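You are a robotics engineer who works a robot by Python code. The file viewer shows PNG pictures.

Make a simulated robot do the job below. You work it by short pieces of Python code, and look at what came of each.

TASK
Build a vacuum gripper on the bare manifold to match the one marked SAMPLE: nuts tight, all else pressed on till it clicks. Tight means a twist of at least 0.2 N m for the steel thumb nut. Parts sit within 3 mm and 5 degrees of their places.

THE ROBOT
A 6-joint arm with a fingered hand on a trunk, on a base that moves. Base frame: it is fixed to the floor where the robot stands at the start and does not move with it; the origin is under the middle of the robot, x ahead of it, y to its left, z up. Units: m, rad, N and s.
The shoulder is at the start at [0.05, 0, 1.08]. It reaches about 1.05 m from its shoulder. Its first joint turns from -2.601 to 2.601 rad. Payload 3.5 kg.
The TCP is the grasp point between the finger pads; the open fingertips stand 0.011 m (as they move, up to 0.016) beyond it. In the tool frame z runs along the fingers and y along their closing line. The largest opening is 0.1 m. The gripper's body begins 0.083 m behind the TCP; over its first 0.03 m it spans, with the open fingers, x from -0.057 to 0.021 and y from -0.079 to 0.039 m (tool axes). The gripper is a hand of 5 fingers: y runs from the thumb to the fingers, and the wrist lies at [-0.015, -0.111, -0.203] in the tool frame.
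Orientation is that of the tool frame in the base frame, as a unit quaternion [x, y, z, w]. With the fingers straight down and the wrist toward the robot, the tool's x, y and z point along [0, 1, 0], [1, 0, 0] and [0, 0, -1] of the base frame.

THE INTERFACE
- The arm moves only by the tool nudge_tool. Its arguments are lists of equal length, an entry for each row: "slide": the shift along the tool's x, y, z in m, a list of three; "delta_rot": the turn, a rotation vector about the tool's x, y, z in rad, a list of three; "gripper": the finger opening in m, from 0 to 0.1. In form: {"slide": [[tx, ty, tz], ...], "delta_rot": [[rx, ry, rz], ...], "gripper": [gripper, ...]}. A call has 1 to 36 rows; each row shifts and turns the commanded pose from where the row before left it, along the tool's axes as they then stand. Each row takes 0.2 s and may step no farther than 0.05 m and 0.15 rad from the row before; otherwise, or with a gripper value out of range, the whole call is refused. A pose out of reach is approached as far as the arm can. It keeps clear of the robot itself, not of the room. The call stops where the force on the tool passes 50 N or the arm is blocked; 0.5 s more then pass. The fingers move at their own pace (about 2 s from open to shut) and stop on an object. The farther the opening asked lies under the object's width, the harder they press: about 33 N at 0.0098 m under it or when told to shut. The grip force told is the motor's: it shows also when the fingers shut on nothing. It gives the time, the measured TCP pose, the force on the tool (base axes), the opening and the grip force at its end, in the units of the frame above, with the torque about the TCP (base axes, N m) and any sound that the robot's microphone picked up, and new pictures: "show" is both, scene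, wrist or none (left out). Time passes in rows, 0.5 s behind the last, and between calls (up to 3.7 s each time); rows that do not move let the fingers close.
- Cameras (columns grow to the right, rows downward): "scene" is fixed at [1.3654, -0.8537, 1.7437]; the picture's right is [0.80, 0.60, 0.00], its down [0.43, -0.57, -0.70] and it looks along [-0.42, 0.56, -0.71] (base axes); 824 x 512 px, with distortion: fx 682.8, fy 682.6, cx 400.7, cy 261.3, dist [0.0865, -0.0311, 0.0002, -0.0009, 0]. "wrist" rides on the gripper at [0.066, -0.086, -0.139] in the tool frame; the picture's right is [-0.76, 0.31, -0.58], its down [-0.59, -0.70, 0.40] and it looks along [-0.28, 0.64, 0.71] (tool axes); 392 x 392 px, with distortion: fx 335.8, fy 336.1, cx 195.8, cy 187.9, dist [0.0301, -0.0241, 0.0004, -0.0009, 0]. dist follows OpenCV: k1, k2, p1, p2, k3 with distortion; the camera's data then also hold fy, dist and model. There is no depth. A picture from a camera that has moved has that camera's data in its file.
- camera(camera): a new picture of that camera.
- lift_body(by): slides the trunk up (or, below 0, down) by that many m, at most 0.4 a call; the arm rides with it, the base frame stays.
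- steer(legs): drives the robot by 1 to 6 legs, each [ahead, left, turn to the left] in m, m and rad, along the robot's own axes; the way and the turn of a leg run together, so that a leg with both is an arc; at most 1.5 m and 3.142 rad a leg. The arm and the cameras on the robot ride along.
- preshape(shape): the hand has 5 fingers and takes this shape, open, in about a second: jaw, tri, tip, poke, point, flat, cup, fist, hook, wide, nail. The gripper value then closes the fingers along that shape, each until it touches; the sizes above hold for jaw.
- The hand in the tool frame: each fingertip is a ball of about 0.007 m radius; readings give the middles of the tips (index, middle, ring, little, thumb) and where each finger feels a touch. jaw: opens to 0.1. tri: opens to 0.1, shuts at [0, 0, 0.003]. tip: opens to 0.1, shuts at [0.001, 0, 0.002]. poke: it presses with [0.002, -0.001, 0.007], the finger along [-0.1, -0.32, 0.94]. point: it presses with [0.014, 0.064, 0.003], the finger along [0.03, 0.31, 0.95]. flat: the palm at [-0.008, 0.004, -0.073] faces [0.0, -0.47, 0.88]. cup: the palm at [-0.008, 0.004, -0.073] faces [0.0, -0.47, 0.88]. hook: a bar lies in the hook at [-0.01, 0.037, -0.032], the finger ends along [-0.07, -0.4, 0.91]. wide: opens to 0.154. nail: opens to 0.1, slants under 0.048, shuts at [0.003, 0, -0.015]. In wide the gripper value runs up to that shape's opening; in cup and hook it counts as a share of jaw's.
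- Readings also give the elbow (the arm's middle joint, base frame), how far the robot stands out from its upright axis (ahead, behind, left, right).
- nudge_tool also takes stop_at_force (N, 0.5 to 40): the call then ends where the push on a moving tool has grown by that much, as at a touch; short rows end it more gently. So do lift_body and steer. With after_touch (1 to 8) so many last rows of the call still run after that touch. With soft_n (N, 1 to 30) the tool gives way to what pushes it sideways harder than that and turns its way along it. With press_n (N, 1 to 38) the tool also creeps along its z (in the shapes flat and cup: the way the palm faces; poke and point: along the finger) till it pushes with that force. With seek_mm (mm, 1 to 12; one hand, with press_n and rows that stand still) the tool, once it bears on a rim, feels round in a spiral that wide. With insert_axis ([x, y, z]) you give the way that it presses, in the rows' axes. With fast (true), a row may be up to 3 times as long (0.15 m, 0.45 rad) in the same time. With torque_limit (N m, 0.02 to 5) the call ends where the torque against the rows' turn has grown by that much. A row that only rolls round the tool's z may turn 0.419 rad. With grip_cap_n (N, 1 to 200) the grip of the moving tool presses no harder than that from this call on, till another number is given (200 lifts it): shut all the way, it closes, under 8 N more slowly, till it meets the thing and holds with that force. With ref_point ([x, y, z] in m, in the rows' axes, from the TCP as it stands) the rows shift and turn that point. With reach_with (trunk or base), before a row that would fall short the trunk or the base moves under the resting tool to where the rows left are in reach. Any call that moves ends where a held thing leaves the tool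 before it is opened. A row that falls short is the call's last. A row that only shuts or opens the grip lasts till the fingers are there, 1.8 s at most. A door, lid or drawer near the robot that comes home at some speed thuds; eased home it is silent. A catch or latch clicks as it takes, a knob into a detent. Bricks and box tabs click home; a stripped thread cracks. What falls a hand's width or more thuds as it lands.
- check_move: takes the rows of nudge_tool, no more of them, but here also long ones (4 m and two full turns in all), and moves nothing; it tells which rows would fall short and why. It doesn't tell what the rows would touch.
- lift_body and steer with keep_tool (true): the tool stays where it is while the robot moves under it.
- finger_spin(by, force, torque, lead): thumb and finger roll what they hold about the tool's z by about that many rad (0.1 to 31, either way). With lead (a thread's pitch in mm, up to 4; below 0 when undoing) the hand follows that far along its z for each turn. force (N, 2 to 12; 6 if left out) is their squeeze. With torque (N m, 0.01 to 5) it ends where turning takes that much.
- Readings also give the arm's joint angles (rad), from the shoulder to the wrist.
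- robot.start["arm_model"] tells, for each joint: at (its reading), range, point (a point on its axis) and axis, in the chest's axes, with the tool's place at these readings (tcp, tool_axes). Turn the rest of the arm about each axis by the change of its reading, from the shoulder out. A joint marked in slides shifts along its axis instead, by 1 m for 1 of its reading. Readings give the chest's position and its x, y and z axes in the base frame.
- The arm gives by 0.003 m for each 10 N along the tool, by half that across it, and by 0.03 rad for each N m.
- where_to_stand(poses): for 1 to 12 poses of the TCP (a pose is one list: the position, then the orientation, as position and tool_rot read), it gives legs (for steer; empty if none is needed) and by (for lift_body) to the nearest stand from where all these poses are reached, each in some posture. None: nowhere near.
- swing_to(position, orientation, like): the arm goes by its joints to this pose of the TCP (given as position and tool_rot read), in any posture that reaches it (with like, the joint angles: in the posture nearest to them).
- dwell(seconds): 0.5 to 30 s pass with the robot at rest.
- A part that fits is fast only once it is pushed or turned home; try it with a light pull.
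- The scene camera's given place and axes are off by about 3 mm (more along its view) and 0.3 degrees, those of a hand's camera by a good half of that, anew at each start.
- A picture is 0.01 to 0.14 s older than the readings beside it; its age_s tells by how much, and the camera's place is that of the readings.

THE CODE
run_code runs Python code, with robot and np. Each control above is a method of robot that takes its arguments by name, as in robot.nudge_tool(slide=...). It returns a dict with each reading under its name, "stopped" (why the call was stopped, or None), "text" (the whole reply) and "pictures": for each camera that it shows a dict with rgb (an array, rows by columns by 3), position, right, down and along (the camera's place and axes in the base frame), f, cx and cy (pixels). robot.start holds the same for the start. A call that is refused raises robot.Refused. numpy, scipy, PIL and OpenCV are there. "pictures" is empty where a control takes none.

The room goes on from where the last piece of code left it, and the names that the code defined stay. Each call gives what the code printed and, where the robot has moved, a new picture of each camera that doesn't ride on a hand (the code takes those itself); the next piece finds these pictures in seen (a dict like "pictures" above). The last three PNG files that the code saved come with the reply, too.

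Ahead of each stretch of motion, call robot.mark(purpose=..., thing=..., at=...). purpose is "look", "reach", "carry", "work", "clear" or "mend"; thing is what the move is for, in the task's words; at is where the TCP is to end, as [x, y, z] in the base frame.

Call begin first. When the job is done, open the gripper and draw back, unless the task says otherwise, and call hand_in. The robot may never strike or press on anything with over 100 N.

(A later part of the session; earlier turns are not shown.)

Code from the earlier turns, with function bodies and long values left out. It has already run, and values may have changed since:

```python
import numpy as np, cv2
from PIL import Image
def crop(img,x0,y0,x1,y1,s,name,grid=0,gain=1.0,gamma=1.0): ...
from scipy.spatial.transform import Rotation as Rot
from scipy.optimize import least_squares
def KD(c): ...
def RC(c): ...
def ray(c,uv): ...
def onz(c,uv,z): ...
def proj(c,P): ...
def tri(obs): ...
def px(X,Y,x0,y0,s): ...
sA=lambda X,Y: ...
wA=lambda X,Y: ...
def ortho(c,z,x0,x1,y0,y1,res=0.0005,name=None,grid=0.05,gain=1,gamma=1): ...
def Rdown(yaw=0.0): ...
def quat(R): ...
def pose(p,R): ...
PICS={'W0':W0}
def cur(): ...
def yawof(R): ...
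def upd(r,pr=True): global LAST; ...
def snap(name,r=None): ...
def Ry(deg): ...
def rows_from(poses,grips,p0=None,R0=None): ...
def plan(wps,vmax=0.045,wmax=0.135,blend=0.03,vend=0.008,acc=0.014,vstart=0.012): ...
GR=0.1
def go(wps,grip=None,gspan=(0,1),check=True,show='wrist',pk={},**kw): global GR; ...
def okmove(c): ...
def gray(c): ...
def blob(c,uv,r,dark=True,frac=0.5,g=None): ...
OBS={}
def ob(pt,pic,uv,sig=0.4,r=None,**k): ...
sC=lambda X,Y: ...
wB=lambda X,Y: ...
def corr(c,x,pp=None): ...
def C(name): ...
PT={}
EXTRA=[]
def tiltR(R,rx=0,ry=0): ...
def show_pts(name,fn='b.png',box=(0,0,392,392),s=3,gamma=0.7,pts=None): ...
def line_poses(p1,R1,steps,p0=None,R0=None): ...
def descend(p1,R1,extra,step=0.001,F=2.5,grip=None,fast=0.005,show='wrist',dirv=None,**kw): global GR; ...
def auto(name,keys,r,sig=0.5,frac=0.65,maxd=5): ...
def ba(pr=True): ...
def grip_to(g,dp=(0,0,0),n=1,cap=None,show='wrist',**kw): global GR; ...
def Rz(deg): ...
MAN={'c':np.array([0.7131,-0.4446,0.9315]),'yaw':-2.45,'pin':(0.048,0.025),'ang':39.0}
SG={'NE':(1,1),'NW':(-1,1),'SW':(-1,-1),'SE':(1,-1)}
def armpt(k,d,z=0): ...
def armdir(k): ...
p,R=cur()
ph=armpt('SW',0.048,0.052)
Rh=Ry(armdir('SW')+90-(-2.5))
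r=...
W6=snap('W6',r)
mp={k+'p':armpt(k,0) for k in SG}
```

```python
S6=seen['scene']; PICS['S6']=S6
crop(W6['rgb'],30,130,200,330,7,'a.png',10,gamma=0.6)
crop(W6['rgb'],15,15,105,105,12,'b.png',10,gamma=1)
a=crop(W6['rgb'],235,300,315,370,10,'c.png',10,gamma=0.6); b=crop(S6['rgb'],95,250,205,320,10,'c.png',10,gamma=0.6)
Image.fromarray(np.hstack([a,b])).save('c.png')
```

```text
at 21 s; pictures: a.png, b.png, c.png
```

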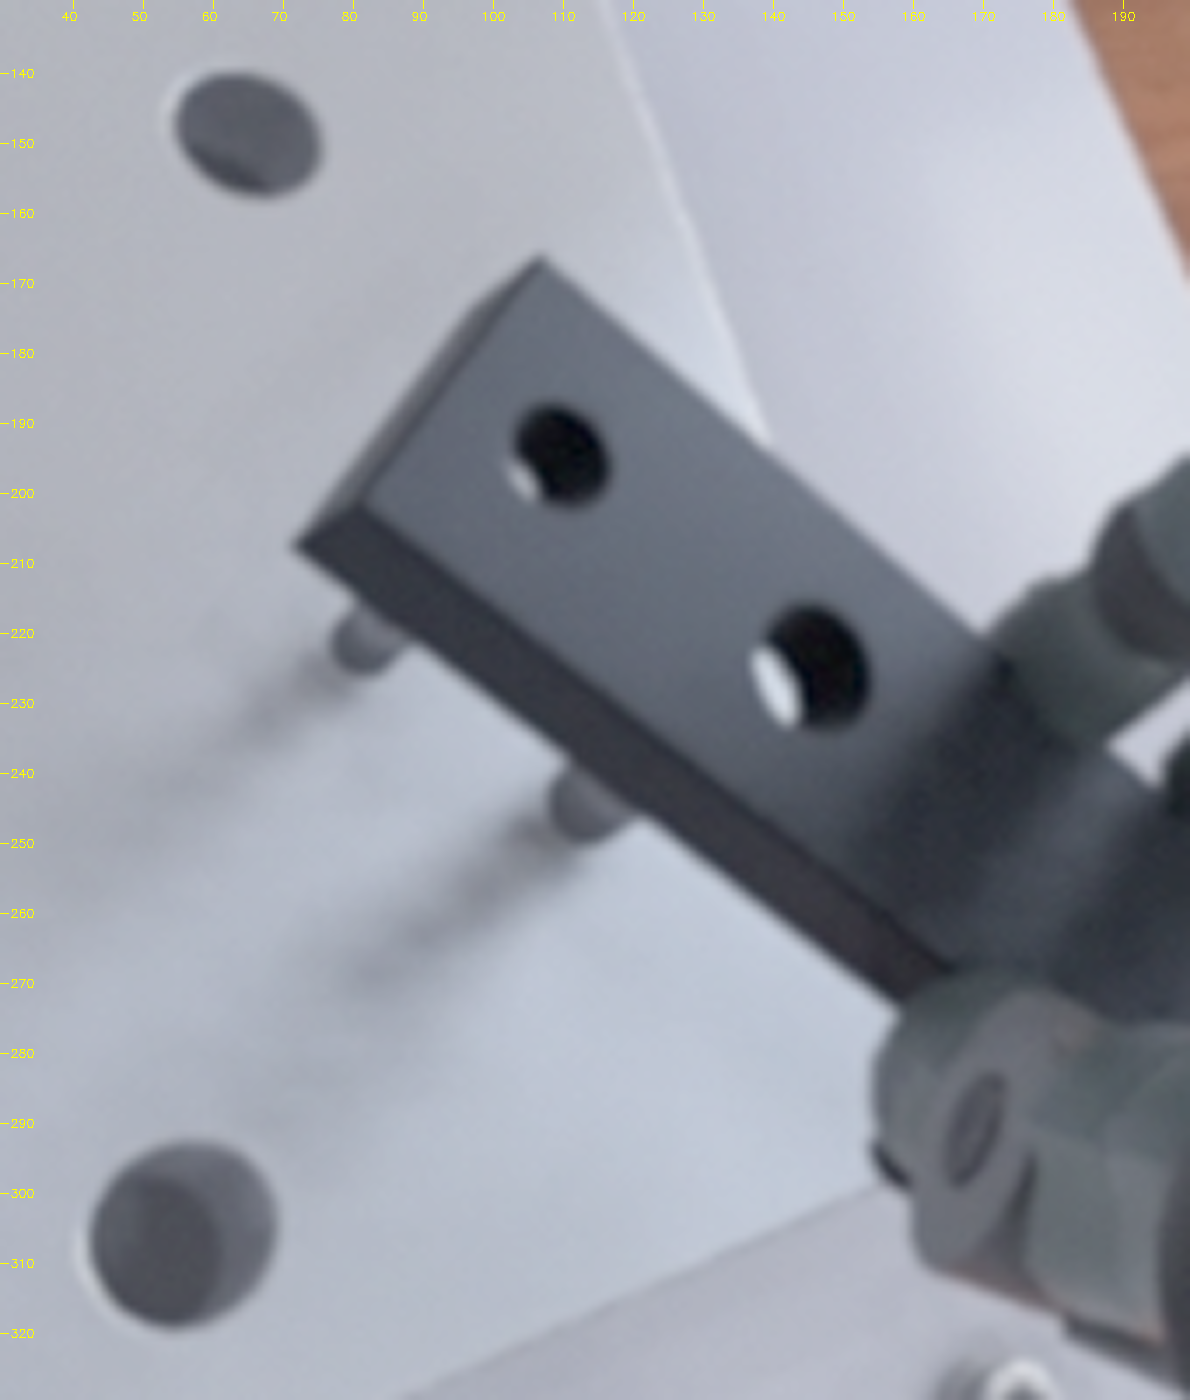

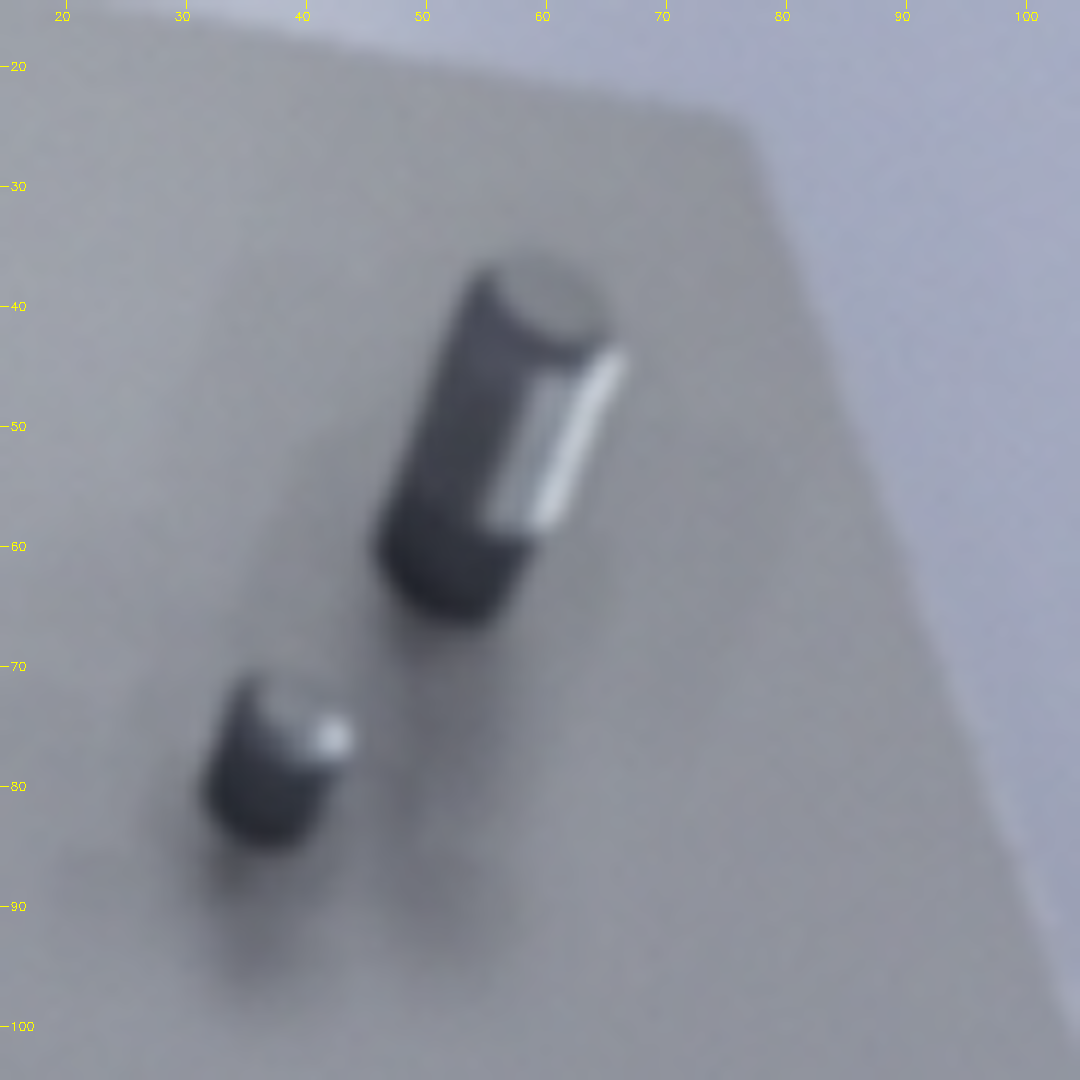

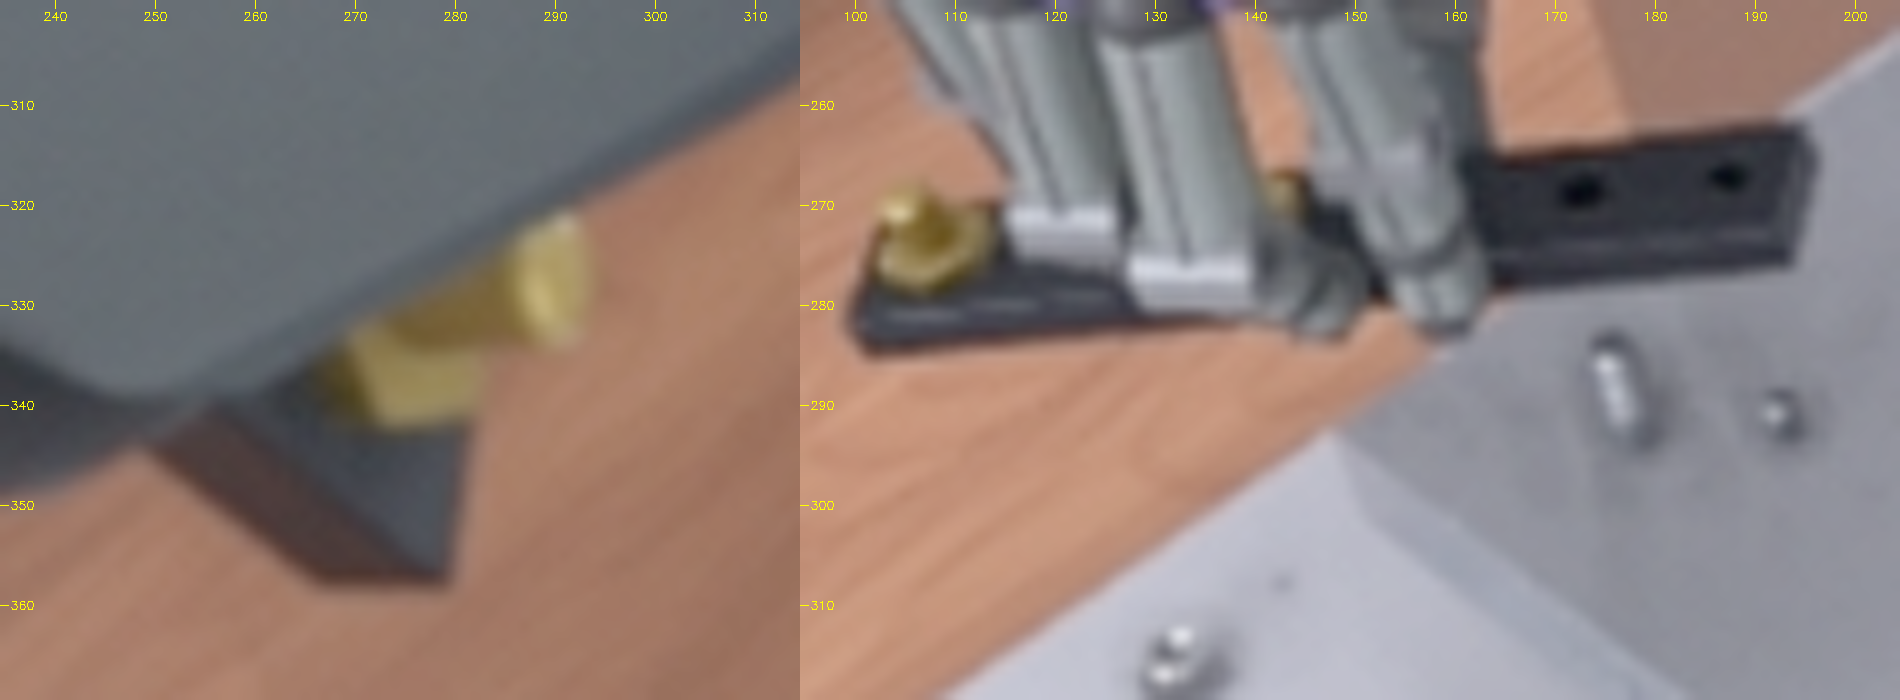

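```python
def circ_fit(c,P,rad,n=np.array([0,0,1.]),arc=(0,360),sign=1,search=3.0,it=3,fitr=True,g=None,N=48,draw=None):
    """fit a circle in the plane through P (normal n) to image edges; sign=+1: brighter outside, -1 darker outside, 0 either"""
    g=(gray(c) if g is None else g).astype(np.float32); P=np.array(P,float)
    e1=np.cross([0,1.,0],n); e1/=np.linalg.norm(e1); e2=np.cross(n,e1)
    for k in range(it):
        th=np.radians(np.linspace(arc[0],arc[1],N,endpoint=False)); D=np.outer(np.cos(th),e1)+np.outer(np.sin(th),e2)
        uv=proj(c,P+rad*D); uv2=proj(c,P+(rad+1e-4)*D); dv=(uv2-uv)/1e-4; sc=np.linalg.norm(dv,axis=1); un=dv/sc[:,None]
        t=np.arange(-search,search+.01,0.1); X=uv[:,0:1]+un[:,0:1]*t; Y=uv[:,1:2]+un[:,1:2]*t
        f=lambda o:cv2.remap(g,(X+o*un[:,0:1]).astype(np.float32),(Y+o*un[:,1:2]).astype(np.float32),cv2.INTER_CUBIC)
        gr=f(0.6)-f(-0.6); gr=np.abs(gr) if sign==0 else gr*sign
        from scipy.ndimage import gaussian_filter1d
        gr=gaussian_filter1d(gr,3,axis=1); j=gr.argmax(1); w=np.clip(gr.max(1),0,None); w=np.minimum(w/np.median(w),1)*((j>0)&(j<len(t)-1))
        rr=rad+t[j]/sc; Q=D@np.stack([e1,e2],1)*rr[:,None]
        s=least_squares(lambda x:w*(np.linalg.norm(Q-x[:2],axis=1)-(x[2] if fitr else rad))*sc,[0,0,rad],loss='cauchy',f_scale=0.4,x_scale=1e-3)
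        P=P+e1*s.x[0]+e2*s.x[1]; rad=s.x[2] if fitr else rad; search=max(1.5,search*0.7)
    return P,rad,float(np.sqrt(np.mean(s.fun**2)))
c=C('W6'); z0=0.9315
for k,uv in (('hS',(65,148.7)),('hW',(55.7,306))):
    P,rad,e=circ_fit(c,onz(c,uv,z0),0.006); print(k,P,rad,e); ob(k,'W6',proj(c,P)[0],0.3)
ob('cSE','W6',(76.8,24),0.7)
def arc_to_cam(c,P,half=80):
    v=c['position']-P; a=np.degrees(np.arctan2(v[1],v[0])); return (a-half,a+half)
for k,uv,rad in (('SEs',(52.3,61),0.004),('SEp',(36.7,80.5),0.003),('SWs',(113.6,244),0.0035),('SWp',(82,221),0.003)):
    P=onz(c,uv,z0); print(k,circ_fit(c,P,rad,arc=arc_to_cam(c,P,90),search=2))
ob('bolt','S0',(132.2,313.8),1.0); ob('bolt','W0',(59,194.5),0.7); ob('bolt','W6',(175.3,331.5),0.7)
ba(['hS','hW','hE','hN','bolt','cSE'])
BAR=dict(a=0.032,b=0.112,w=0.0225,t=0.0085,dp=0.023,hb=0.013,xg=0.0525,xb=0.1005)
def barpts(B):
    a,b,w,t=B['a'],B['b'],B['w']/2,B['t']
    return dict(S=(0,0,0),P=(-B['dp'],0,0),c1=(-a,w,0),c2=(-a,-w,0),c3=(-a,-w,-t),c4=(-a,w,-t),e1=(b,-w,0),e2=(b,-w,-t),e3=(b,w,0),e4=(b,w,-t),B=(B['xb'],0,B['hb']),G=(B['xg'],0,B['hb']))
A6=lambda X,Y:px(X,Y,30,130,7); A4=lambda X,Y:px(X,Y,60,150,7); A3=lambda X,Y:px(X,Y,0,180,6); F3=lambda X,Y:px(X,Y,0,0,3); B6=lambda X,Y:px(X-800,Y,95,250,10)
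sets=[{'W3':dict(S=(108.5,244.05),P=(74.5,221.6),c1=A3(437,113),c2=A3(288,298),c3=A3(266,328),G=(189,285.5)),
       'W4':dict(S=(148.2,222.4),P=(108.7,194.7),c1=A4(313,127),c2=A4(134,372),c3=A4(95,424),e1=F3(904,1060),e2=F3(868,1060)),
       'W2':dict(S=OBS['b2s']['W2'][:2],P=OBS['b2p']['W2'][:2],G=OBS['b2g']['W2'][:2],B=OBS['b2b']['W2'][:2],c1=wB(1105,371),c2=wB(1024,299),e2=wB(710,745),e4=wB(826,832)),
       'S0':dict(S=OBS['b2s']['S0'][:2],P=OBS['b2p']['S0'][:2],G=OBS['b2g']['S0'][:2],B=OBS['b2b']['S0'][:2],c4=sC(1088,804),c2=sC(1137,731),e4=sC(581,516))},
      {'W6':dict(S=A6(810,667),P=A6(559,456),c1=A6(541,257),c2=A6(358,499),c3=A6(292,545),c4=A6(478,302),e1=(279.5,358.5),e2=(266,358.2),B=(290,327.7)),
       'S6':dict(S=B6(1582,191),P=B6(1729,176),c4=B6(1794,268),c2=B6(1803,121),e4=B6(868,358))}]
keys=list(BAR)
def T0(p,X): X=np.array(X,float); X/=np.linalg.norm(X); Y=np.cross([0,0,1],X); Y/=np.linalg.norm(Y); return np.concatenate([p,Rot.from_matrix(np.array([X,Y,np.cross(X,Y)]).T).as_rotvec()])
p,R=cur()
x0=np.concatenate([[BAR[k] for k in keys],T0(PT['b2s'],[-1,0,0.07]),T0(p+R@[0.025,0,0.002],-R[:,0])])
def f(x,rep=False):
    B=dict(zip(keys,x)); M=barpts(B); out=[]
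    for i,st in enumerate(sets):
        q=x[len(keys)+6*i:][:6]; Rb=Rot.from_rotvec(q[3:]).as_matrix()
        for pic,o in st.items():
            e=proj(C(pic),np.array([M[k] for k in o])@Rb.T+q[:3])-np.array(list(o.values()))
            if rep: print(pic,dict(zip(o,np.round(e,1).tolist())))
            out.append(e.ravel()/0.5)
    return np.concatenate(out)
s=least_squares(f,x0,x_scale=0.001,loss='soft_l1'); f(s.x,True)
BAR=dict(zip(keys,s.x)); print({k:round(v*1000,2) for k,v in BAR.items()})
q=s.x[-6:]; Rb=Rot.from_rotvec(q[3:]).as_matrix(); print('bar',q[:3],'\n',Rb,'\nin tool',R.T@(q[:3]-p),'\n',R.T@Rb)
```

```text
hS [ 0.7138 -0.4744  0.9315] 0.00634244394597423 0.07345791316346476
hW [ 0.6265 -0.4404  0.9315] 0.006492878494006511 0.10635725686043263
SEs (array([ 0.7799, -0.4873,  0.9315]), np.float64(0.0035491819220932522), 0.10965005392424425)
SEp (array([ 0.7634, -0.4721,  0.9315]), np.float64(0.002698831935294233), 0.06799382352127395)
SWs (array([ 0.6469, -0.4815,  0.9315]), np.float64(0.0036448320642233655), 0.10426434677340254)
SWp (array([ 0.6657, -0.468 ,  0.9315]), np.float64(0.0028307341843849354), 0.062060993976902734)
hW [ 0.6259 -0.4409  0.9323] [0.9 0.9 1.5]
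hN [ 0.7152 -0.4149  0.9321] [0.9 0.9 1.4]
hS [ 0.7126 -0.4747  0.9321] [0.9 0.8 1.4]
hE [ 0.8014 -0.4487  0.932 ] [0.9 0.8 1.4]
cSE [ 0.8149 -0.5181  0.9333] [1.2 0.9 1.6]
bolt [ 0.574  -0.5321  0.8776] [1.  1.1 1.8]
xs [ 0.9 -0.3  2.4  2.1  1.4  2.5] xw [-0.3  1.2  2.2 -0.4  0.4  0.5] sd [1.  0.9 1.2 1.8 2.  2.2] cost 10.3
W2 [-0.4 -0.1 -0.5  0.   0.2 -0.1]
W3 [-0.3 -0.1 -0.2  0.  -0.  -0.4]
W4 [ 0.7  0.1  0.3 -0.1  0.   0.2]
W6 [-0.6 -0.1 -0.3 -0.   0.2  0.1]
W3 {'S': [-0.4, 0.0], 'P': [-0.2, 0.2], 'c1': [-0.1, -0.4], 'c2': [0.7, 0.0], 'c3': [0.0, 0.1], 'G': [-0.0, 0.2]}
W4 {'S': [-0.3, 0.2], 'P': [-0.2, 0.5], 'c1': [0.6, -0.4], 'c2': [0.5, -0.1], 'c3': [-0.4, -0.2], 'e1': [0.3, -0.5], 'e2': [-0.2, 0.2]}
W2 {'S': [-0.2, 0.0], 'P': [-0.4, 0.1], 'G': [0.3, 0.0], 'B': [0.1, -0.0], 'c1': [0.4, 0.0], 'c2': [-0.2, -0.2], 'e2': [0.1, 0.1], 'e4': [-0.1, -0.2]}
S0 {'S': [-0.1, 0.1], 'P': [-0.1, 0.0], 'G': [0.2, -0.2], 'B': [-0.1, -0.7], 'c4': [-0.5, 0.7], 'c2': [0.3, -0.4], 'e4': [-0.2, 0.6]}
W6 {'S': [0.4, 0.1], 'P': [-0.2, 0.1], 'c1': [-0.1, -0.3], 'c2': [-0.2, 0.0], 'c3': [0.3, -0.3], 'c4': [-0.1, 0.2], 'e1': [-0.2, -0.2], 'e2': [0.7, 0.1], 'B': [-0.2, 0.2]}
S6 {'S': [0.1, 0.2], 'P': [0.1, 0.2], 'c4': [-0.3, -0.1], 'c2': [-0.3, -0.3], 'e4': [0.0, 0.0]}
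{'a': np.float64(31.52), 'b': np.float64(112.22), 'w': np.float64(23.04), 't': np.float64(9.02), 'dp': np.float64(22.86), 'hb': np.float64(13.13), 'xg': np.float64(52.04), 'xb': np.float64(100.85)}
bar [ 0.643  -0.4758  0.9817] 
 [[-0.7843  0.6136 -0.0914]
 [-0.6076 -0.7895 -0.0869]
 [-0.1255 -0.0126  0.992 ]] 
in tool [ 0.0263 -0.0015 -0.0003] 
 [[-0.9928 -0.0145 -0.1187]
 [-0.0157  0.9998  0.0089]
 [ 0.1186  0.0107 -0.9929]]
at 21 s; pictures: none, as the robot has not moved
```

```python
r=robot.camera(camera='wrist'); print(r['text'][:300])
W6b=snap('W6b',r)
d=np.abs(gray(W6b)/gray(W6b).mean()-gray(W6)/gray(W6).mean())
Image.fromarray(np.clip(cv2.resize(d,None,fx=2,fy=2)*800,0,255).astype(np.uint8)).save('a.png')
c=C('W6'); z0=PT['hS'][2]
ms={}
for k,uv,rad in (('SEs',(52.3,61),0.0036),('SEp',(36.7,80.5),0.0028),('SWs',(113.6,244),0.0036),('SWp',(82,221),0.0028)):
    P=onz(c,uv,z0); ms[k]=circ_fit(c,P,rad,arc=arc_to_cam(c,P,90),search=2,fitr=False)[0]
H=np.array([PT[k] for k in('hW','hE','hN','hS')]); cen=H.mean(0); v=H[1]-H[0]; yw=np.degrees(np.arctan2(v[1],v[0])); print(cen,yw,np.linalg.norm(v),H[2]-H[3])
for k,P in ms.items(): print(k,P,Rz(-yw)@(P-cen))
for k in('SE','SW'): v=ms[k+'s']-ms[k+'p']; print(k,np.linalg.norm(v),np.degrees(np.arctan2(v[1],v[0])))
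# stud / pin height
for nm,uv in (('SEs',(60,39.5)),('SEp',(39,74))):
    hs=np.arange(0,0.03,0.0002); e=np.linalg.norm(proj(c,ms[nm]+np.outer(hs,[0,0,1]))-uv,axis=1); print(nm,'h',hs[e.argmin()],e.min())
```

```text
taken
[ 0.7138 -0.4448  0.9321] -2.547043402071657 0.1756636308410728 [ 0.0026  0.0598 -0.0001]
SEs [ 0.7783 -0.4875  0.9321] [ 0.0664 -0.0398  0.    ]
SEp [ 0.762  -0.4724  0.9321] [ 0.0494 -0.0255  0.    ]
SWs [ 0.6462 -0.4817  0.9321] [-0.0659 -0.0399  0.    ]
SWp [ 0.6648 -0.4682  0.9321] [-0.0479 -0.0256  0.    ]
SE 0.02221019131910522 -42.620974525944405
SW 0.02300568570084217 -144.14292538875142
SEs h 0.0216 0.3324941786443931
SEp h 0.0078000000000000005 0.1466935261176989
at 21 s; pictures: a.png
```

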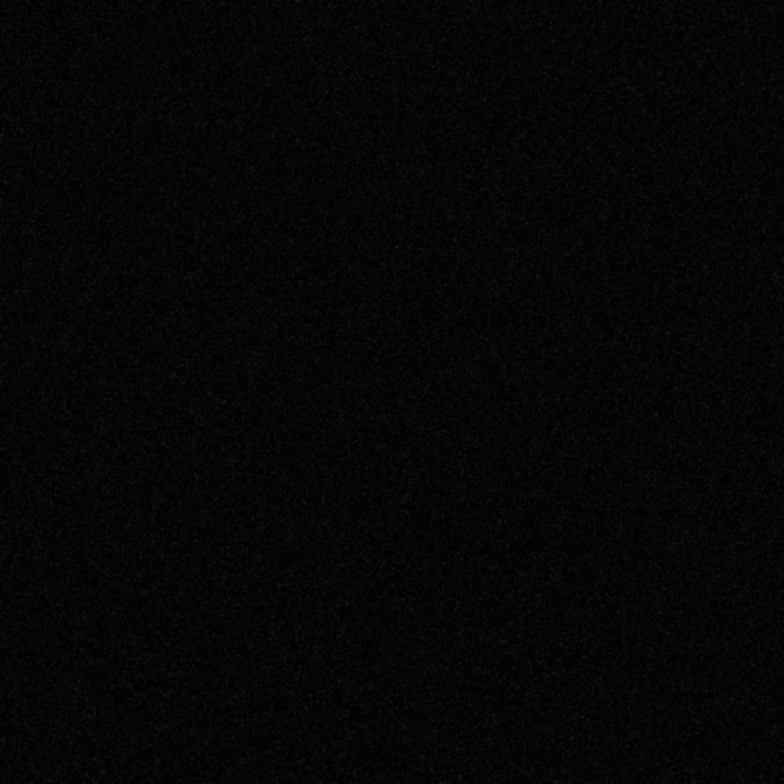

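```python
from scipy.ndimage import gaussian_filter1d
MAN.update(c=cen.copy(),yaw=yw,pin=(0.0485,0.0255),ang=39.0)
def seg(p,q,n,sign=0,w=1.0):
    p=np.array(p,float);q=np.array(q,float); t=(np.arange(n)+0.5)/n; d=(q-p)/np.linalg.norm(q-p)
    return [(p+(q-p)*a,d,sign,w) for a in t]
def circ(cn,r,n,a0=0,a1=360,sign=0,w=1.0):
    th=np.radians(a0+(a1-a0)*(np.arange(n)+0.5)/n)
    return [(np.array(cn,float)+r*np.array([np.cos(a),np.sin(a),0]),np.array([-np.sin(a),np.cos(a),0]),sign,w) for a in th]
def edge_search(c,P,T,sign,search,g):
    uv=proj(c,P); d=proj(c,P+T*1e-4)-uv; d/=np.linalg.norm(d,axis=1)[:,None]; un=np.stack([-d[:,1],d[:,0]],1)  # outward for ccw loops seen from above
    t=np.arange(-search,search+.01,0.1); X=uv[:,0:1]+un[:,0:1]*t; Y=uv[:,1:2]+un[:,1:2]*t
    def f(o): return sum(cv2.remap(g,(X+o*un[:,0:1]+a*d[:,0:1]).astype(np.float32),(Y+o*un[:,1:2]+a*d[:,1:2]).astype(np.float32),cv2.INTER_CUBIC) for a in(-0.7,0,0.7))/3
    gr=f(0.6)-f(-0.6)
    if gr.ndim==3: gr=np.linalg.norm(gr,axis=2)/1.7
    else: gr=np.where(sign[:,None]==0,np.abs(gr),gr*sign[:,None])
    gr=gaussian_filter1d(gr,3,axis=1); j=(gr*np.exp(-0.5*(t/(1.2*search))**2)).argmax(1)
    for _ in range(6):
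        i=np.arange(len(j)); jp=np.minimum(j+1,len(t)-1); jm=np.maximum(j-1,0); j=np.where(gr[i,jp]>gr[i,j],jp,np.where(gr[i,jm]>gr[i,j],jm,j))
    m=gr[np.arange(len(j)),j]; H,W=g.shape[:2]
    w=np.clip(m/5,0,1)*(j>0)*(j<len(t)-1)*(uv[:,0]>3)*(uv[:,1]>3)*(uv[:,0]<W-4)*(uv[:,1]<H-4)
    return uv+un*t[j][:,None],un,w
def track(views,p,R,prior=(0.003,0.003,0.003,0.1,0.1,0.1),searches=(4,3,2,1.5),color=False):
    """views: list of (camera, samples or function(p,R)->samples). Returns pose, sd"""
    p0,R0=np.array(p,float),np.array(R); x=np.zeros(6); pr=np.array(prior)
    ps=lambda x:(p0+R0@x[:3],R0@Rot.from_rotvec(x[3:]).as_matrix())
    for se in searches:
        p,R=ps(x); M=[]
        for c,sm in views:
            if callable(sm): sm=sm(c,p,R)
            P=np.array([s[0] for s in sm]); T=np.array([s[1] for s in sm]); sg=np.array([s[2] for s in sm]); ww=np.array([s[3] for s in sm])
            g=c['rgb'].astype(np.float32) if color else gray(c).astype(np.float32)
            uv,un,w=edge_search(c,P@R.T+p,T@R.T,sg,se if c['rgb'].shape[1]<400 else max(1.5,se*0.6),g); M.append((c,P,uv,un,w*ww))
        def f(x):
            p,R=ps(x); return np.concatenate([w*((proj(c,P@R.T+p)-uv)*un).sum(1)/0.5 for c,P,uv,un,w in M]+[x/pr])
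        s=least_squares(f,x,loss='cauchy',f_scale=max(1.0,se*0.6),x_scale=[1e-3]*3+[0.02]*3); x=s.x
    sd=np.sqrt(np.diag(np.linalg.pinv(s.jac.T@s.jac))); p,R=ps(x)
    return p,R,dict(sd=sd,M=M,rms=float(np.median(np.abs(s.fun[:-6]))*0.5),x=x)
def overlay(items,fn='a.png',box=None,s=5,gamma=0.65,vi=0):
    c=items[0][2]['M'][vi][0]
    if box is None:
        U=np.vstack([proj(c,i['M'][vi][1]@R.T+p) for p,R,i in items]); H,W=c['rgb'].shape[:2]
        box=(int(max(0,U[:,0].min()-15)),int(max(0,U[:,1].min()-15)),int(min(W,U[:,0].max()+15)),int(min(H,U[:,1].max()+15))); s=int(min(12,max(2,1000//max(box[2]-box[0],box[3]-box[1]))))
    im=crop(c['rgb'],*box,s,fn,10 if s>3 else 20,gamma=gamma)
    for p,R,i in items:
        _,P,uv,un,w=i['M'][vi]
        for (u,v),ww in zip(proj(c,P@R.T+p),w): cv2.circle(im,(int((u-box[0]+.5)*s),int((v-box[1]+.5)*s)),1,(255,0,0) if ww>0.3 else (0,200,255),-1)
    Image.fromarray(im).save(fn); return im
def bar_samples(xr,holes=True,ends=(True,True)):
    a,b,w,t=BAR['a'],BAR['b'],BAR['w']/2,BAR['t']
    def fn(c,p,R):
        v=R.T@(c['position']-p); sm=[]
        for sy in(1,-1):
            for x0,x1 in xr.get(sy,[]):
                x0=max(x0,-a+0.001); x1=min(x1,b-0.001); n=max(2,int((x1-x0)/0.002))
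                sm+=seg((x0,sy*w,0),(x1,sy*w,0),n)
                if sy*v[1]>w+0.02: sm+=seg((x0,sy*w,-t),(x1,sy*w,-t),n)
        for xe,sx,on in((-a,-1,ends[0]),(b,1,ends[1])):
            if on:
                y0,y1=on if isinstance(on,tuple) else (-w+.001,w-.001); vis=sx*(v[0]-xe)
                if vis>0.03 or vis<0.005: sm+=seg((xe,y0,0),(xe,y1,0),10)
                if vis>0.005: sm+=seg((xe,y0,-t),(xe,y1,-t),10)
        if holes: sm+=circ((0,0,0),0.0044,20)+circ((-BAR['dp'],0,0),0.0034,16)
        return sm
    return fn
def man_samples(holes=(),posts=()):
    def fn(c,p,R):
        sm=[]; HP={'hW':(-0.0878,0),'hE':(0.0878,0),'hN':(0,0.03),'hS':(0,-0.03)}
        for k in holes: sm+=circ((*HP[k],0),0.0064,30,sign=1)
        for k in posts:
            P=Rz(-MAN['yaw'])@(armpt(k[:2],0.0228 if k[2]=='s' else 0)-MAN['c']); v=R.T@(c['position']-p)-P; a=np.degrees(np.arctan2(v[1],v[0]))
            sm+=circ(P,0.0036 if k[2]=='s' else 0.0028,14,a-85,a+85,sign=1)
        return sm
    return fn
def fit_man(c,holes,posts,pz=0.0007):
    return track([(c,man_samples(holes,posts))],MAN['c'],Rz(MAN['yaw']),prior=(0.002,0.002,pz,0.001,0.001,0.003))
WB={1:[(-1,0.008)],-1:[(-1,0.012),(0.1,1)]}
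c=C('W6'); pb,Rb,ib=track([(c,bar_samples(WB,True,(True,(-0.0105,-0.001))))],q[:3],Rb)
print(pb,Rb,ib['sd'],ib['rms'],ib['x'])
pm,Rm,im_=fit_man(c,['hW','hS'],['SEs','SEp','SWs','SWp']); print(pm-MAN['c'],im_['x'],im_['rms'])
overlay([(pb,Rb,ib),(pm,Rm,im_)],'a.png')
def tool_for(pb,Rb,pt,Rt,p=None,R=None):
    if p is None: p,R=cur()
    dR=Rt@Rb.T; return pt+dR@(p-pb),dR@R
def barR(k): return Rz(armdir(k))
p,R=cur(); INH=(R.T@(pb-p),R.T@Rb)
p1,R1=tool_for(pb,Rb,armpt('SW',0.0228,0.0216+0.004+0.009),barR('SW')); print(p1,yawof(R1),R1[:,2])
```

```text
[ 0.6423 -0.4745  0.9844] [[-0.775   0.6268 -0.0806]
 [-0.6152 -0.7774 -0.131 ]
 [-0.1448 -0.0519  0.9881]] [0.0001 0.0002 0.0004 0.0064 0.003  0.0022] 0.10922017143445531 [-0.0006 -0.0016  0.0026 -0.0413  0.0191  0.0124]
[-0.0001  0.0003  0.0007] [-0.0001  0.0003  0.0007  0.0001  0.0002  0.0012] 0.2122688970672975
[ 0.6262 -0.5     0.9675] -53.32420667968694 [-0.0811 -0.1222 -0.9892]
at 21 s; pictures: a.png
```

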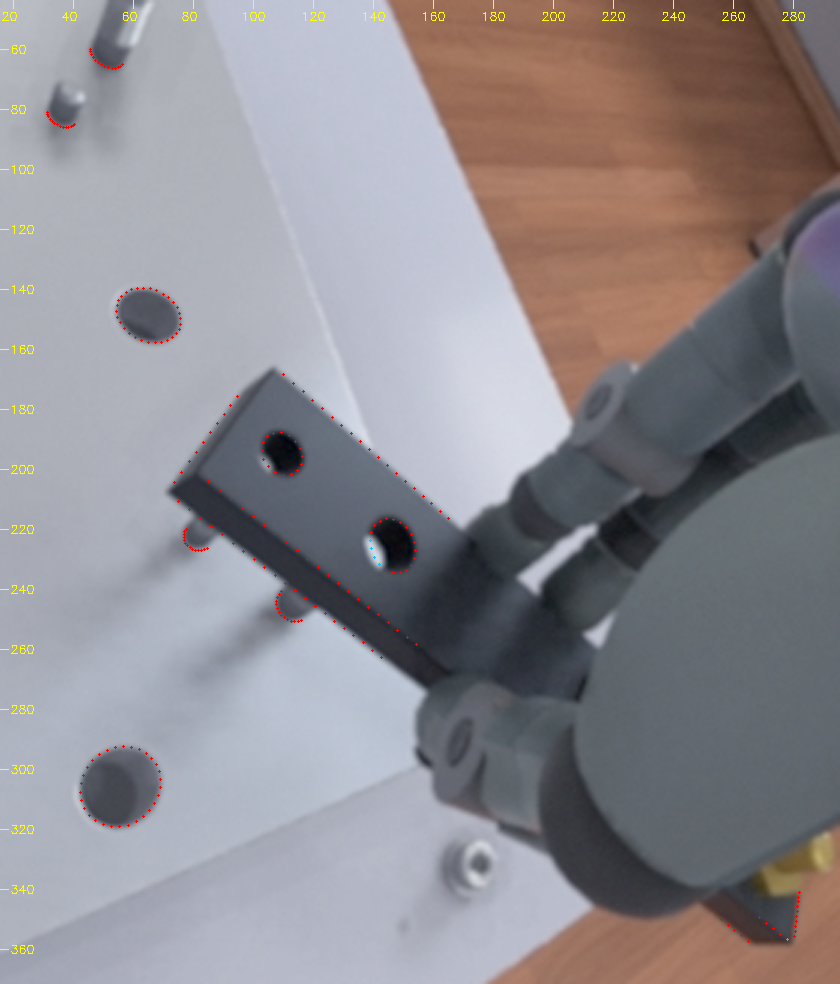

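```python
# calibrate the edge model on the resting bar
qq=s.x[len(keys):][:6]; pr_,Rr_=qq[:3],Rot.from_rotvec(qq[3:]).as_matrix()
for nm in('W3','W4'):
    c=C(nm); sm=bar_samples({1:[(-1,0.008)],-1:[(-1,0.02)]},False,(True,False))
    g=gray(c).astype(np.float32); a,b,w,t=BAR['a'],BAR['b'],BAR['w']/2,BAR['t']
    for lab,S_,nv in (('top+',seg((-.03,w,0),(0.005,w,0),20),(0,1,0)),('top-',seg((-.03,-w,0),(0.01,-w,0),20),(0,-1,0)),('bot-',seg((-.03,-w,-t),(0.0,-w,-t),20),(0,0,-1)),('end',seg((-a,-.01,0),(-a,.01,0),10),(-1,0,0))):
        P=np.array([x[0] for x in S_])@Rr_.T+pr_; T=np.array([x[1] for x in S_])@Rr_.T
        uv,un,ww=edge_search(c,P,T,np.zeros(len(P)),2,g); k=((proj(c,P+Rr_@np.array(nv)*1e-3)-proj(c,P))*un).sum(1)
        print(nm,lab,'outward mm %.2f'%np.median(((uv-proj(c,P))*un).sum(1)/k))
    for cn,rad in (((0,0,0),0.0044),((-BAR['dp'],0,0),0.0034)):
        P,rad,e=circ_fit(c,pr_+Rr_@np.array(cn),rad,n=Rr_[:,2],search=2); print(nm,Rr_.T@(P-pr_)*1000,rad*1000,e)
SB={1:[(-1,0.010),(0.075,1)],-1:[(-1,0.012)]}
Rb0=Rot.from_rotvec(q[3:]).as_matrix()
pb,Rb,ib=track([(C('W6'),bar_samples(WB,True,(True,(-0.0105,-0.001)))),(C('S6'),bar_samples(SB,False))],q[:3],Rb0,searches=(2,1.5,1.5))
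print(pb,Rb,ib['sd'],ib['rms'],ib['x'])
overlay([(pb,Rb,ib)],'a.png',vi=1); overlay([(pb,Rb,ib)],'b.png',box=(60,155,180,280),s=9);
```

```text
W3 top+ outward mm -0.26
W3 top- outward mm 0.22
W3 bot- outward mm 1.89
W3 end outward mm 0.71
W3 [ 0.1767  0.1469 -0.    ] 4.39994735395799 0.16616150373293484
W3 [-22.8705   0.2851   0.    ] 3.367575616910502 0.12833577032103252
W4 top+ outward mm -0.18
W4 top- outward mm 0.10
W4 bot- outward mm 1.28
W4 end outward mm 0.52
W4 [0.043  0.2518 0.    ] 4.423769352458485 0.19204780750040987
W4 [-22.8751   0.2988   0.    ] 3.410597914950763 0.12373834242840988
[ 0.6431 -0.4757  0.9819] [[-0.7848  0.6139 -0.0854]
 [-0.6073 -0.7891 -0.0922]
 [-0.124  -0.0205  0.9921]] [0.0001 0.0001 0.0001 0.0059 0.0014 0.0018] 0.2994333678733263 [-0.0001 -0.      0.0002 -0.0078 -0.0015 -0.0005]
at 21 s; pictures: a.png, b.png
```

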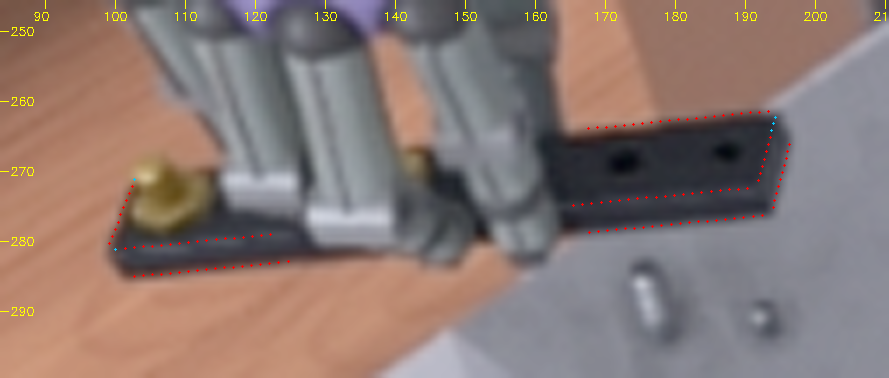

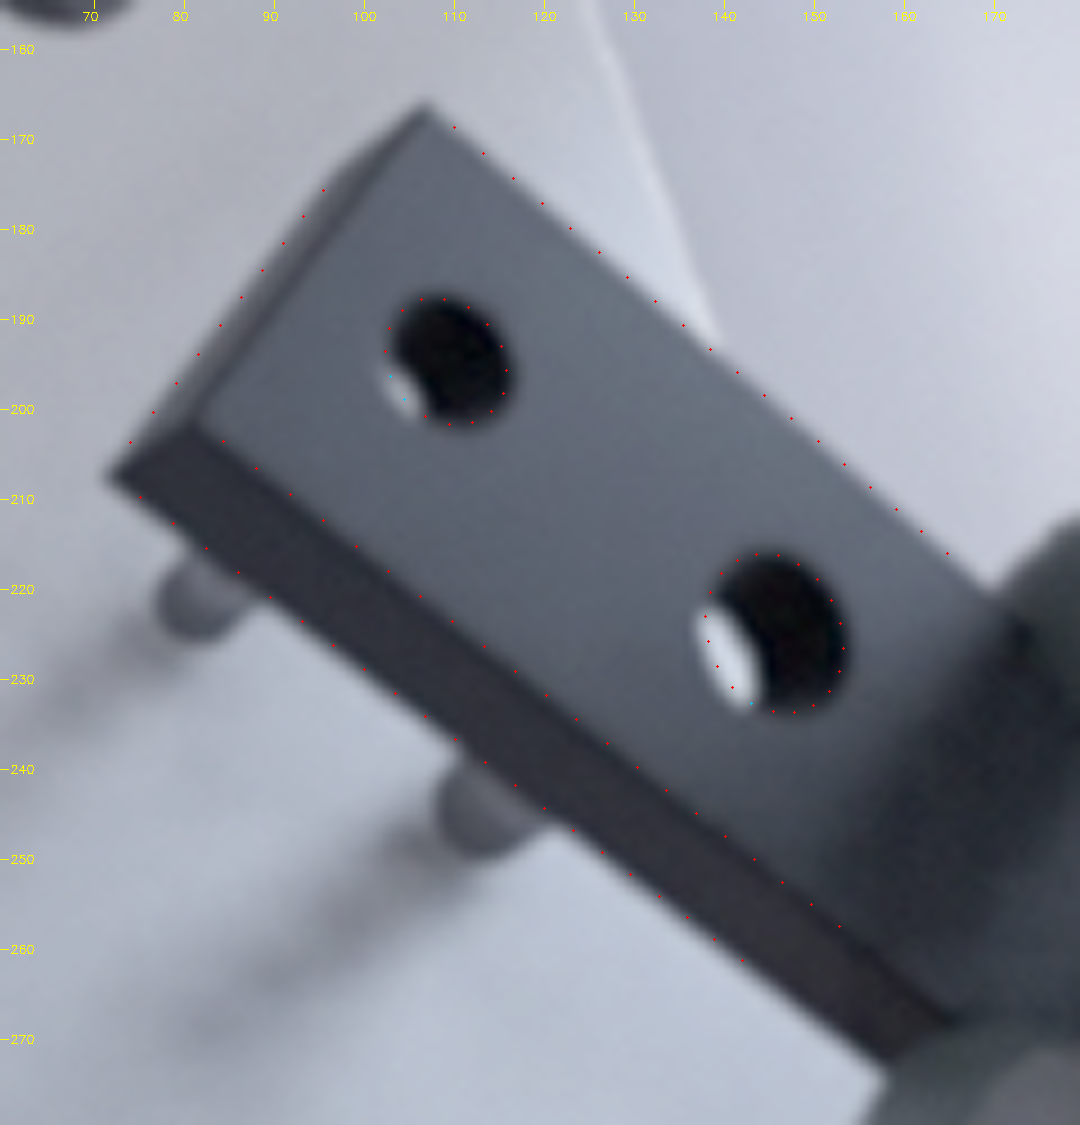

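```python
def snap2(n,r=None):
    w=snap('W'+n,r)
    if r is None or 'scene' not in r.get('pictures',{}): r=robot.camera(camera='scene')
    PICS['S'+n]=r['pictures']['scene']; return w
p,R=cur(); INH=(R.T@(pb-p),R.T@Rb)
p1,R1=tool_for(pb,Rb,armpt('SW',0.0228,0.0216+0.004+0.0095),barR('SW')); print(p1,yawof(R1),R1[:,2])
r=go([(p1,R1)],show='both',pk=dict(vstart=0.008,vend=0.005,acc=0.008))
snap2('7',r)
def held_bar(n,k,holes,posts,WB=WB,SB=SB,wends=(True,(-0.0105,-0.001)),wholes=True,sends=(True,True),sholes=False,searches=(4,3,2,1.5)):
    global INH
    c=C('W'+n); p,R=cur(); dm=np.zeros(3)
    if holes or posts:
        pm,Rm,im_=fit_man(c,holes,posts); dm=pm-MAN['c']; c=dict(c); c['position']=c['position']-dm
        pm,Rm,im_=fit_man(c,holes,posts,)
    pb,Rb,ib=track([(c,bar_samples(WB,wholes,wends)),(C('S'+n),bar_samples(SB,sholes,sends))],p-dm+R@INH[0],R@INH[1],searches=searches)
    print('reading offset',np.round(-dm*1000,1),'in-hand change',np.round(ib['x']*1000,1),'rms %.2f'%ib['rms'])
    INH=(R.T@(pb-(p-dm)),R.T@Rb); Rt=barR(k)
    for nm,X,d in(('stud',0,0.0228),('pin',-BAR['dp'],0)):
        print(nm,'hole bottom - post foot (along,across,up) mm',np.round(Rt.T@(pb+Rb@[X,0,-0.0095]-armpt(k,d))*1000,2))
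    print('rot err deg',np.round(np.degrees(Rot.from_matrix(Rt.T@Rb).as_rotvec()),2))
    overlay([(pb,Rb,ib)]+([(pm,Rm,im_)] if holes or posts else []),'a.png'); overlay([(pb,Rb,ib)],'b.png',vi=1)
    return pb,Rb,dm
pb,Rb,dm=held_bar('7','SW',['hW','hS'],['SEs','SEp'])
```

```text
[ 0.6258 -0.4988  0.9698] -52.617892240795236 [-0.0831 -0.0845 -0.9929]
t 21.9 p [ 0.6246 -0.4998  0.97  ] yaw -52.42 zaxis [-0.0866 -0.0864 -0.9925] F [-0.3, -0.2, -0.8] M [0.0, -0.04, 0.01] open 0.0143 g 19.9 stopped None
    fingertips: [[0.006, 0.0166, 0.0045], [-0.0101, 0.015, 0.0036], [-0.0277, 0.0109, -0.0006], [-0.042, 0.0124, -0.0105], [0.0022, -0.0167, 0.0027]]
    touch: [[0.0061, 0.0119, 0.0035], [-0.011, 0.0106, 0.0041], [-0.0261, 0.0077, 0.0034], -, [0.0013, -0.0115, 0.0033]]
    joint angles: [0.991, 1.747, 0.0, 0.044, -0.054, -1.077, -0.11]
    joints allow a turn about the tool's z of: [1.92, -1.047]
reading offset [ 0.3 -0.4 -1.1] in-hand change [ -1.3   2.8  -0.3  -9.8  -4.2 -21.1] rms 0.28
stud hole bottom - post foot (along,across,up) mm [ 0.41  3.2  24.28]
pin hole bottom - post foot (along,across,up) mm [ 0.35  3.6  24.09]
rot err deg [-0.62 -0.47 -1.02]
at 22 s; pictures: scene, a.png, b.png
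```

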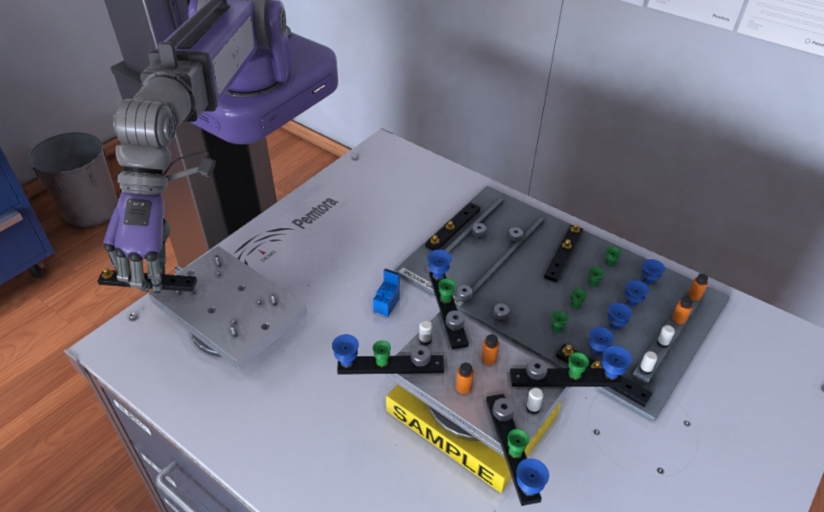

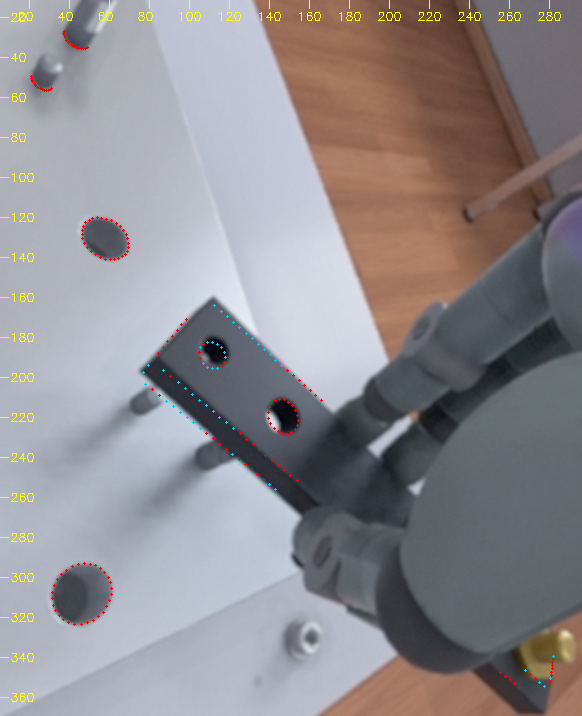

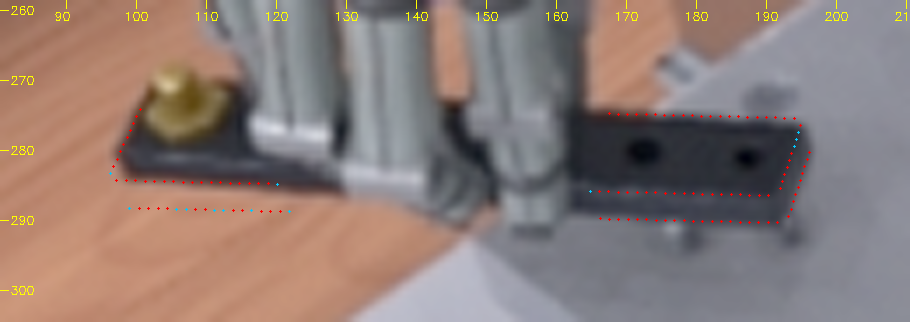

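```python
def score(p,R,info):
    s=0
    for c,P,uv,un,w in info['M']:
        e=((proj(c,P@R.T+p)-uv)*un).sum(1); s+=(np.minimum(w,1)*np.exp(-0.5*(e/0.5)**2)).sum()
    return s
def held_bar(n,k,holes,posts,WB=WB,SB=SB,wends=(True,(-0.0105,-0.001)),wholes=True,sends=(True,True),sholes=False,searches=(4,3,2,1.5),starts=((0,0),(0,3),(0,-3),(0,6),(0,-6),(3,0),(-3,0))):
    global INH
    c=C('W'+n); p,R=cur(); dm=np.zeros(3)
    if holes or posts:
        pm,Rm,im_=fit_man(c,holes,posts); dm=pm-MAN['c']; c=dict(c); c['position']=c['position']-dm
        pm,Rm,im_=fit_man(c,holes,posts,)
    best=None
    for ry,rz in starts:
        D=Rot.from_rotvec(np.radians([0,ry,rz])).as_matrix()
        o=track([(c,bar_samples(WB,wholes,wends)),(C('S'+n),bar_samples(SB,sholes,sends))],p-dm+R@D@INH[0],R@D@INH[1],searches=searches)
        if best is None or score(*o)>score(*best): best=o
    pb,Rb,ib=best; new=(R.T@(pb-(p-dm)),R.T@Rb)
    print('reading offset',np.round(-dm*1000,1),'in hand',np.round(new[0]*1000,1),'change',np.round((new[0]-INH[0])*1000,1),np.round(np.degrees(Rot.from_matrix(new[1]@INH[1].T).as_rotvec()),1),'rms %.2f score %.0f/%d'%(ib['rms'],score(*best),sum(len(m[1]) for m in ib['M'])))
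    INH=new; Rt=barR(k)
    for nm,X,d in(('stud',0,0.0228),('pin',-BAR['dp'],0)):
        print(nm,'hole bottom - post foot (along,across,up) mm',np.round(Rt.T@(pb+Rb@[X,0,-0.0095]-armpt(k,d))*1000,2))
    print('rot err deg',np.round(np.degrees(Rot.from_matrix(Rt.T@Rb).as_rotvec()),2))
    overlay([(pb,Rb,ib)]+([(pm,Rm,im_)] if holes or posts else []),'a.png'); overlay([(pb,Rb,ib)],'b.png',vi=1)
    return pb,Rb,dm
pb,Rb,dm=held_bar('7','SW',['hW','hS'],['SEs','SEp','SWs','SWp']); print(INH)
```

```text
reading offset [ 0.2 -0.3 -1. ] in hand [27.9  1.1 -0.8] change [ 0.2 -0.2 -0.5] [ 0.2 -0.4  3.6] rms 0.21 score 194/254
stud hole bottom - post foot (along,across,up) mm [ 0.26  2.9  24.8 ]
pin hole bottom - post foot (along,across,up) mm [ 0.27  4.75 24.47]
rot err deg [-0.37 -0.8  -4.63]
(array([ 0.0279,  0.0011, -0.0008]), array([[-0.9894, -0.097 , -0.1078],
       [-0.1   ,  0.9947,  0.023 ],
       [ 0.105 ,  0.0335, -0.9939]]))
at 22 s; pictures: a.png, b.png
```

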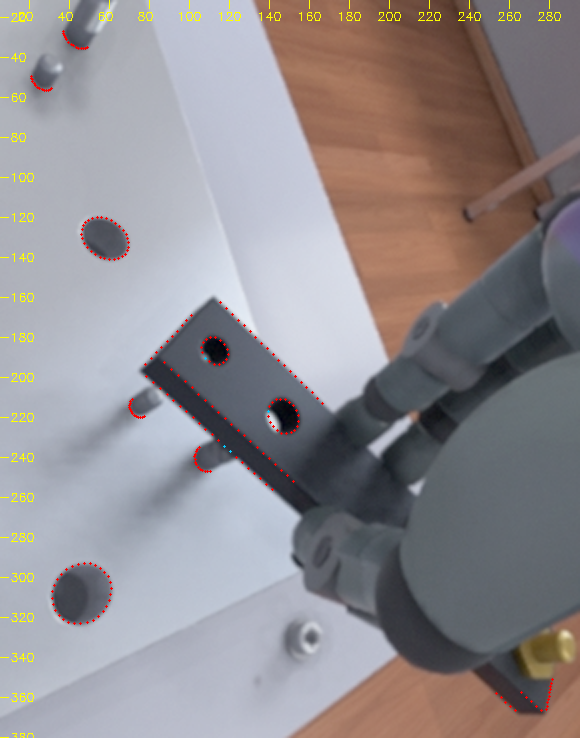

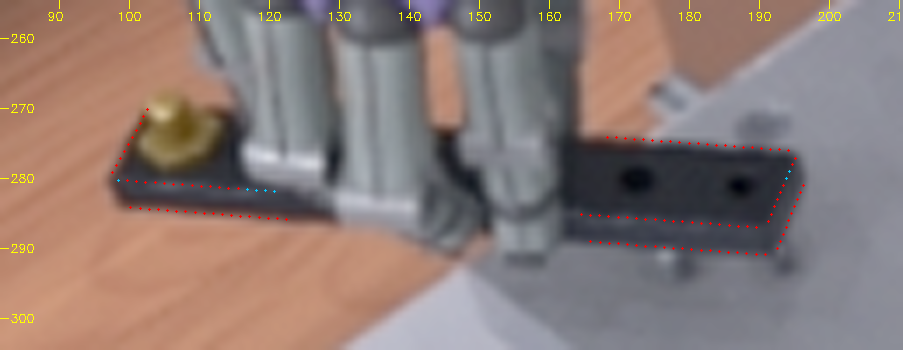

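```python
def align_bar(k,pb,Rb,dm,h):
    p,R=cur(); p1,R1=tool_for(pb,Rb,armpt(k,0.0228,h+0.0095),barR(k),p-dm,R); return p1+dm,R1
p1,R1=align_bar('SW',pb,Rb,dm,0.0238); print(p1,yawof(R1))
r=go([(p1,R1)],show='both',pk=dict(vstart=0.008,vend=0.005,acc=0.008))
snap2('8',r)
pb,Rb,dm=held_bar('8','SW',['hW','hS'],['SEs','SEp','SWs','SWp'])
```

```text
[ 0.6243 -0.4991  0.9686] -47.80559084459759
t 23.2 p [ 0.6248 -0.4991  0.9683] yaw -47.65 zaxis [-0.0648 -0.0872 -0.9941] F [0.2, -0.3, -0.8] M [0.02, -0.03, 0.01] open 0.014 g 20.1 stopped None
    fingertips: [[0.006, 0.0166, 0.0045], [-0.0101, 0.015, 0.0036], [-0.0268, 0.0111, 0.0], [-0.042, 0.0124, -0.0105], [0.0009, -0.0167, 0.0028]]
    touch: [[0.0058, 0.012, 0.0049], [-0.0105, 0.0112, 0.0031], [-0.0259, 0.0074, 0.0032], -, [0.0013, -0.0125, 0.0032]]
    joint angles: [1.014, 1.744, 0.0, 0.042, 0.031, -1.068, -0.223]
    joints allow a turn about the tool's z of: [2.094, -0.873]
reading offset [ 0.1 -0.2 -0.9] in hand [27.  -0.  -1.2] change [-0.9 -1.1 -0.4] [-0.9  0.7 -1.1] rms 0.28 score 189/254
stud hole bottom - post foot (along,across,up) mm [ 0.4  -0.93 24.06]
pin hole bottom - post foot (along,across,up) mm [ 0.34 -1.45 24.4 ]
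rot err deg [0.57 0.85 1.31]
at 23 s; pictures: scene, a.png, b.png
```

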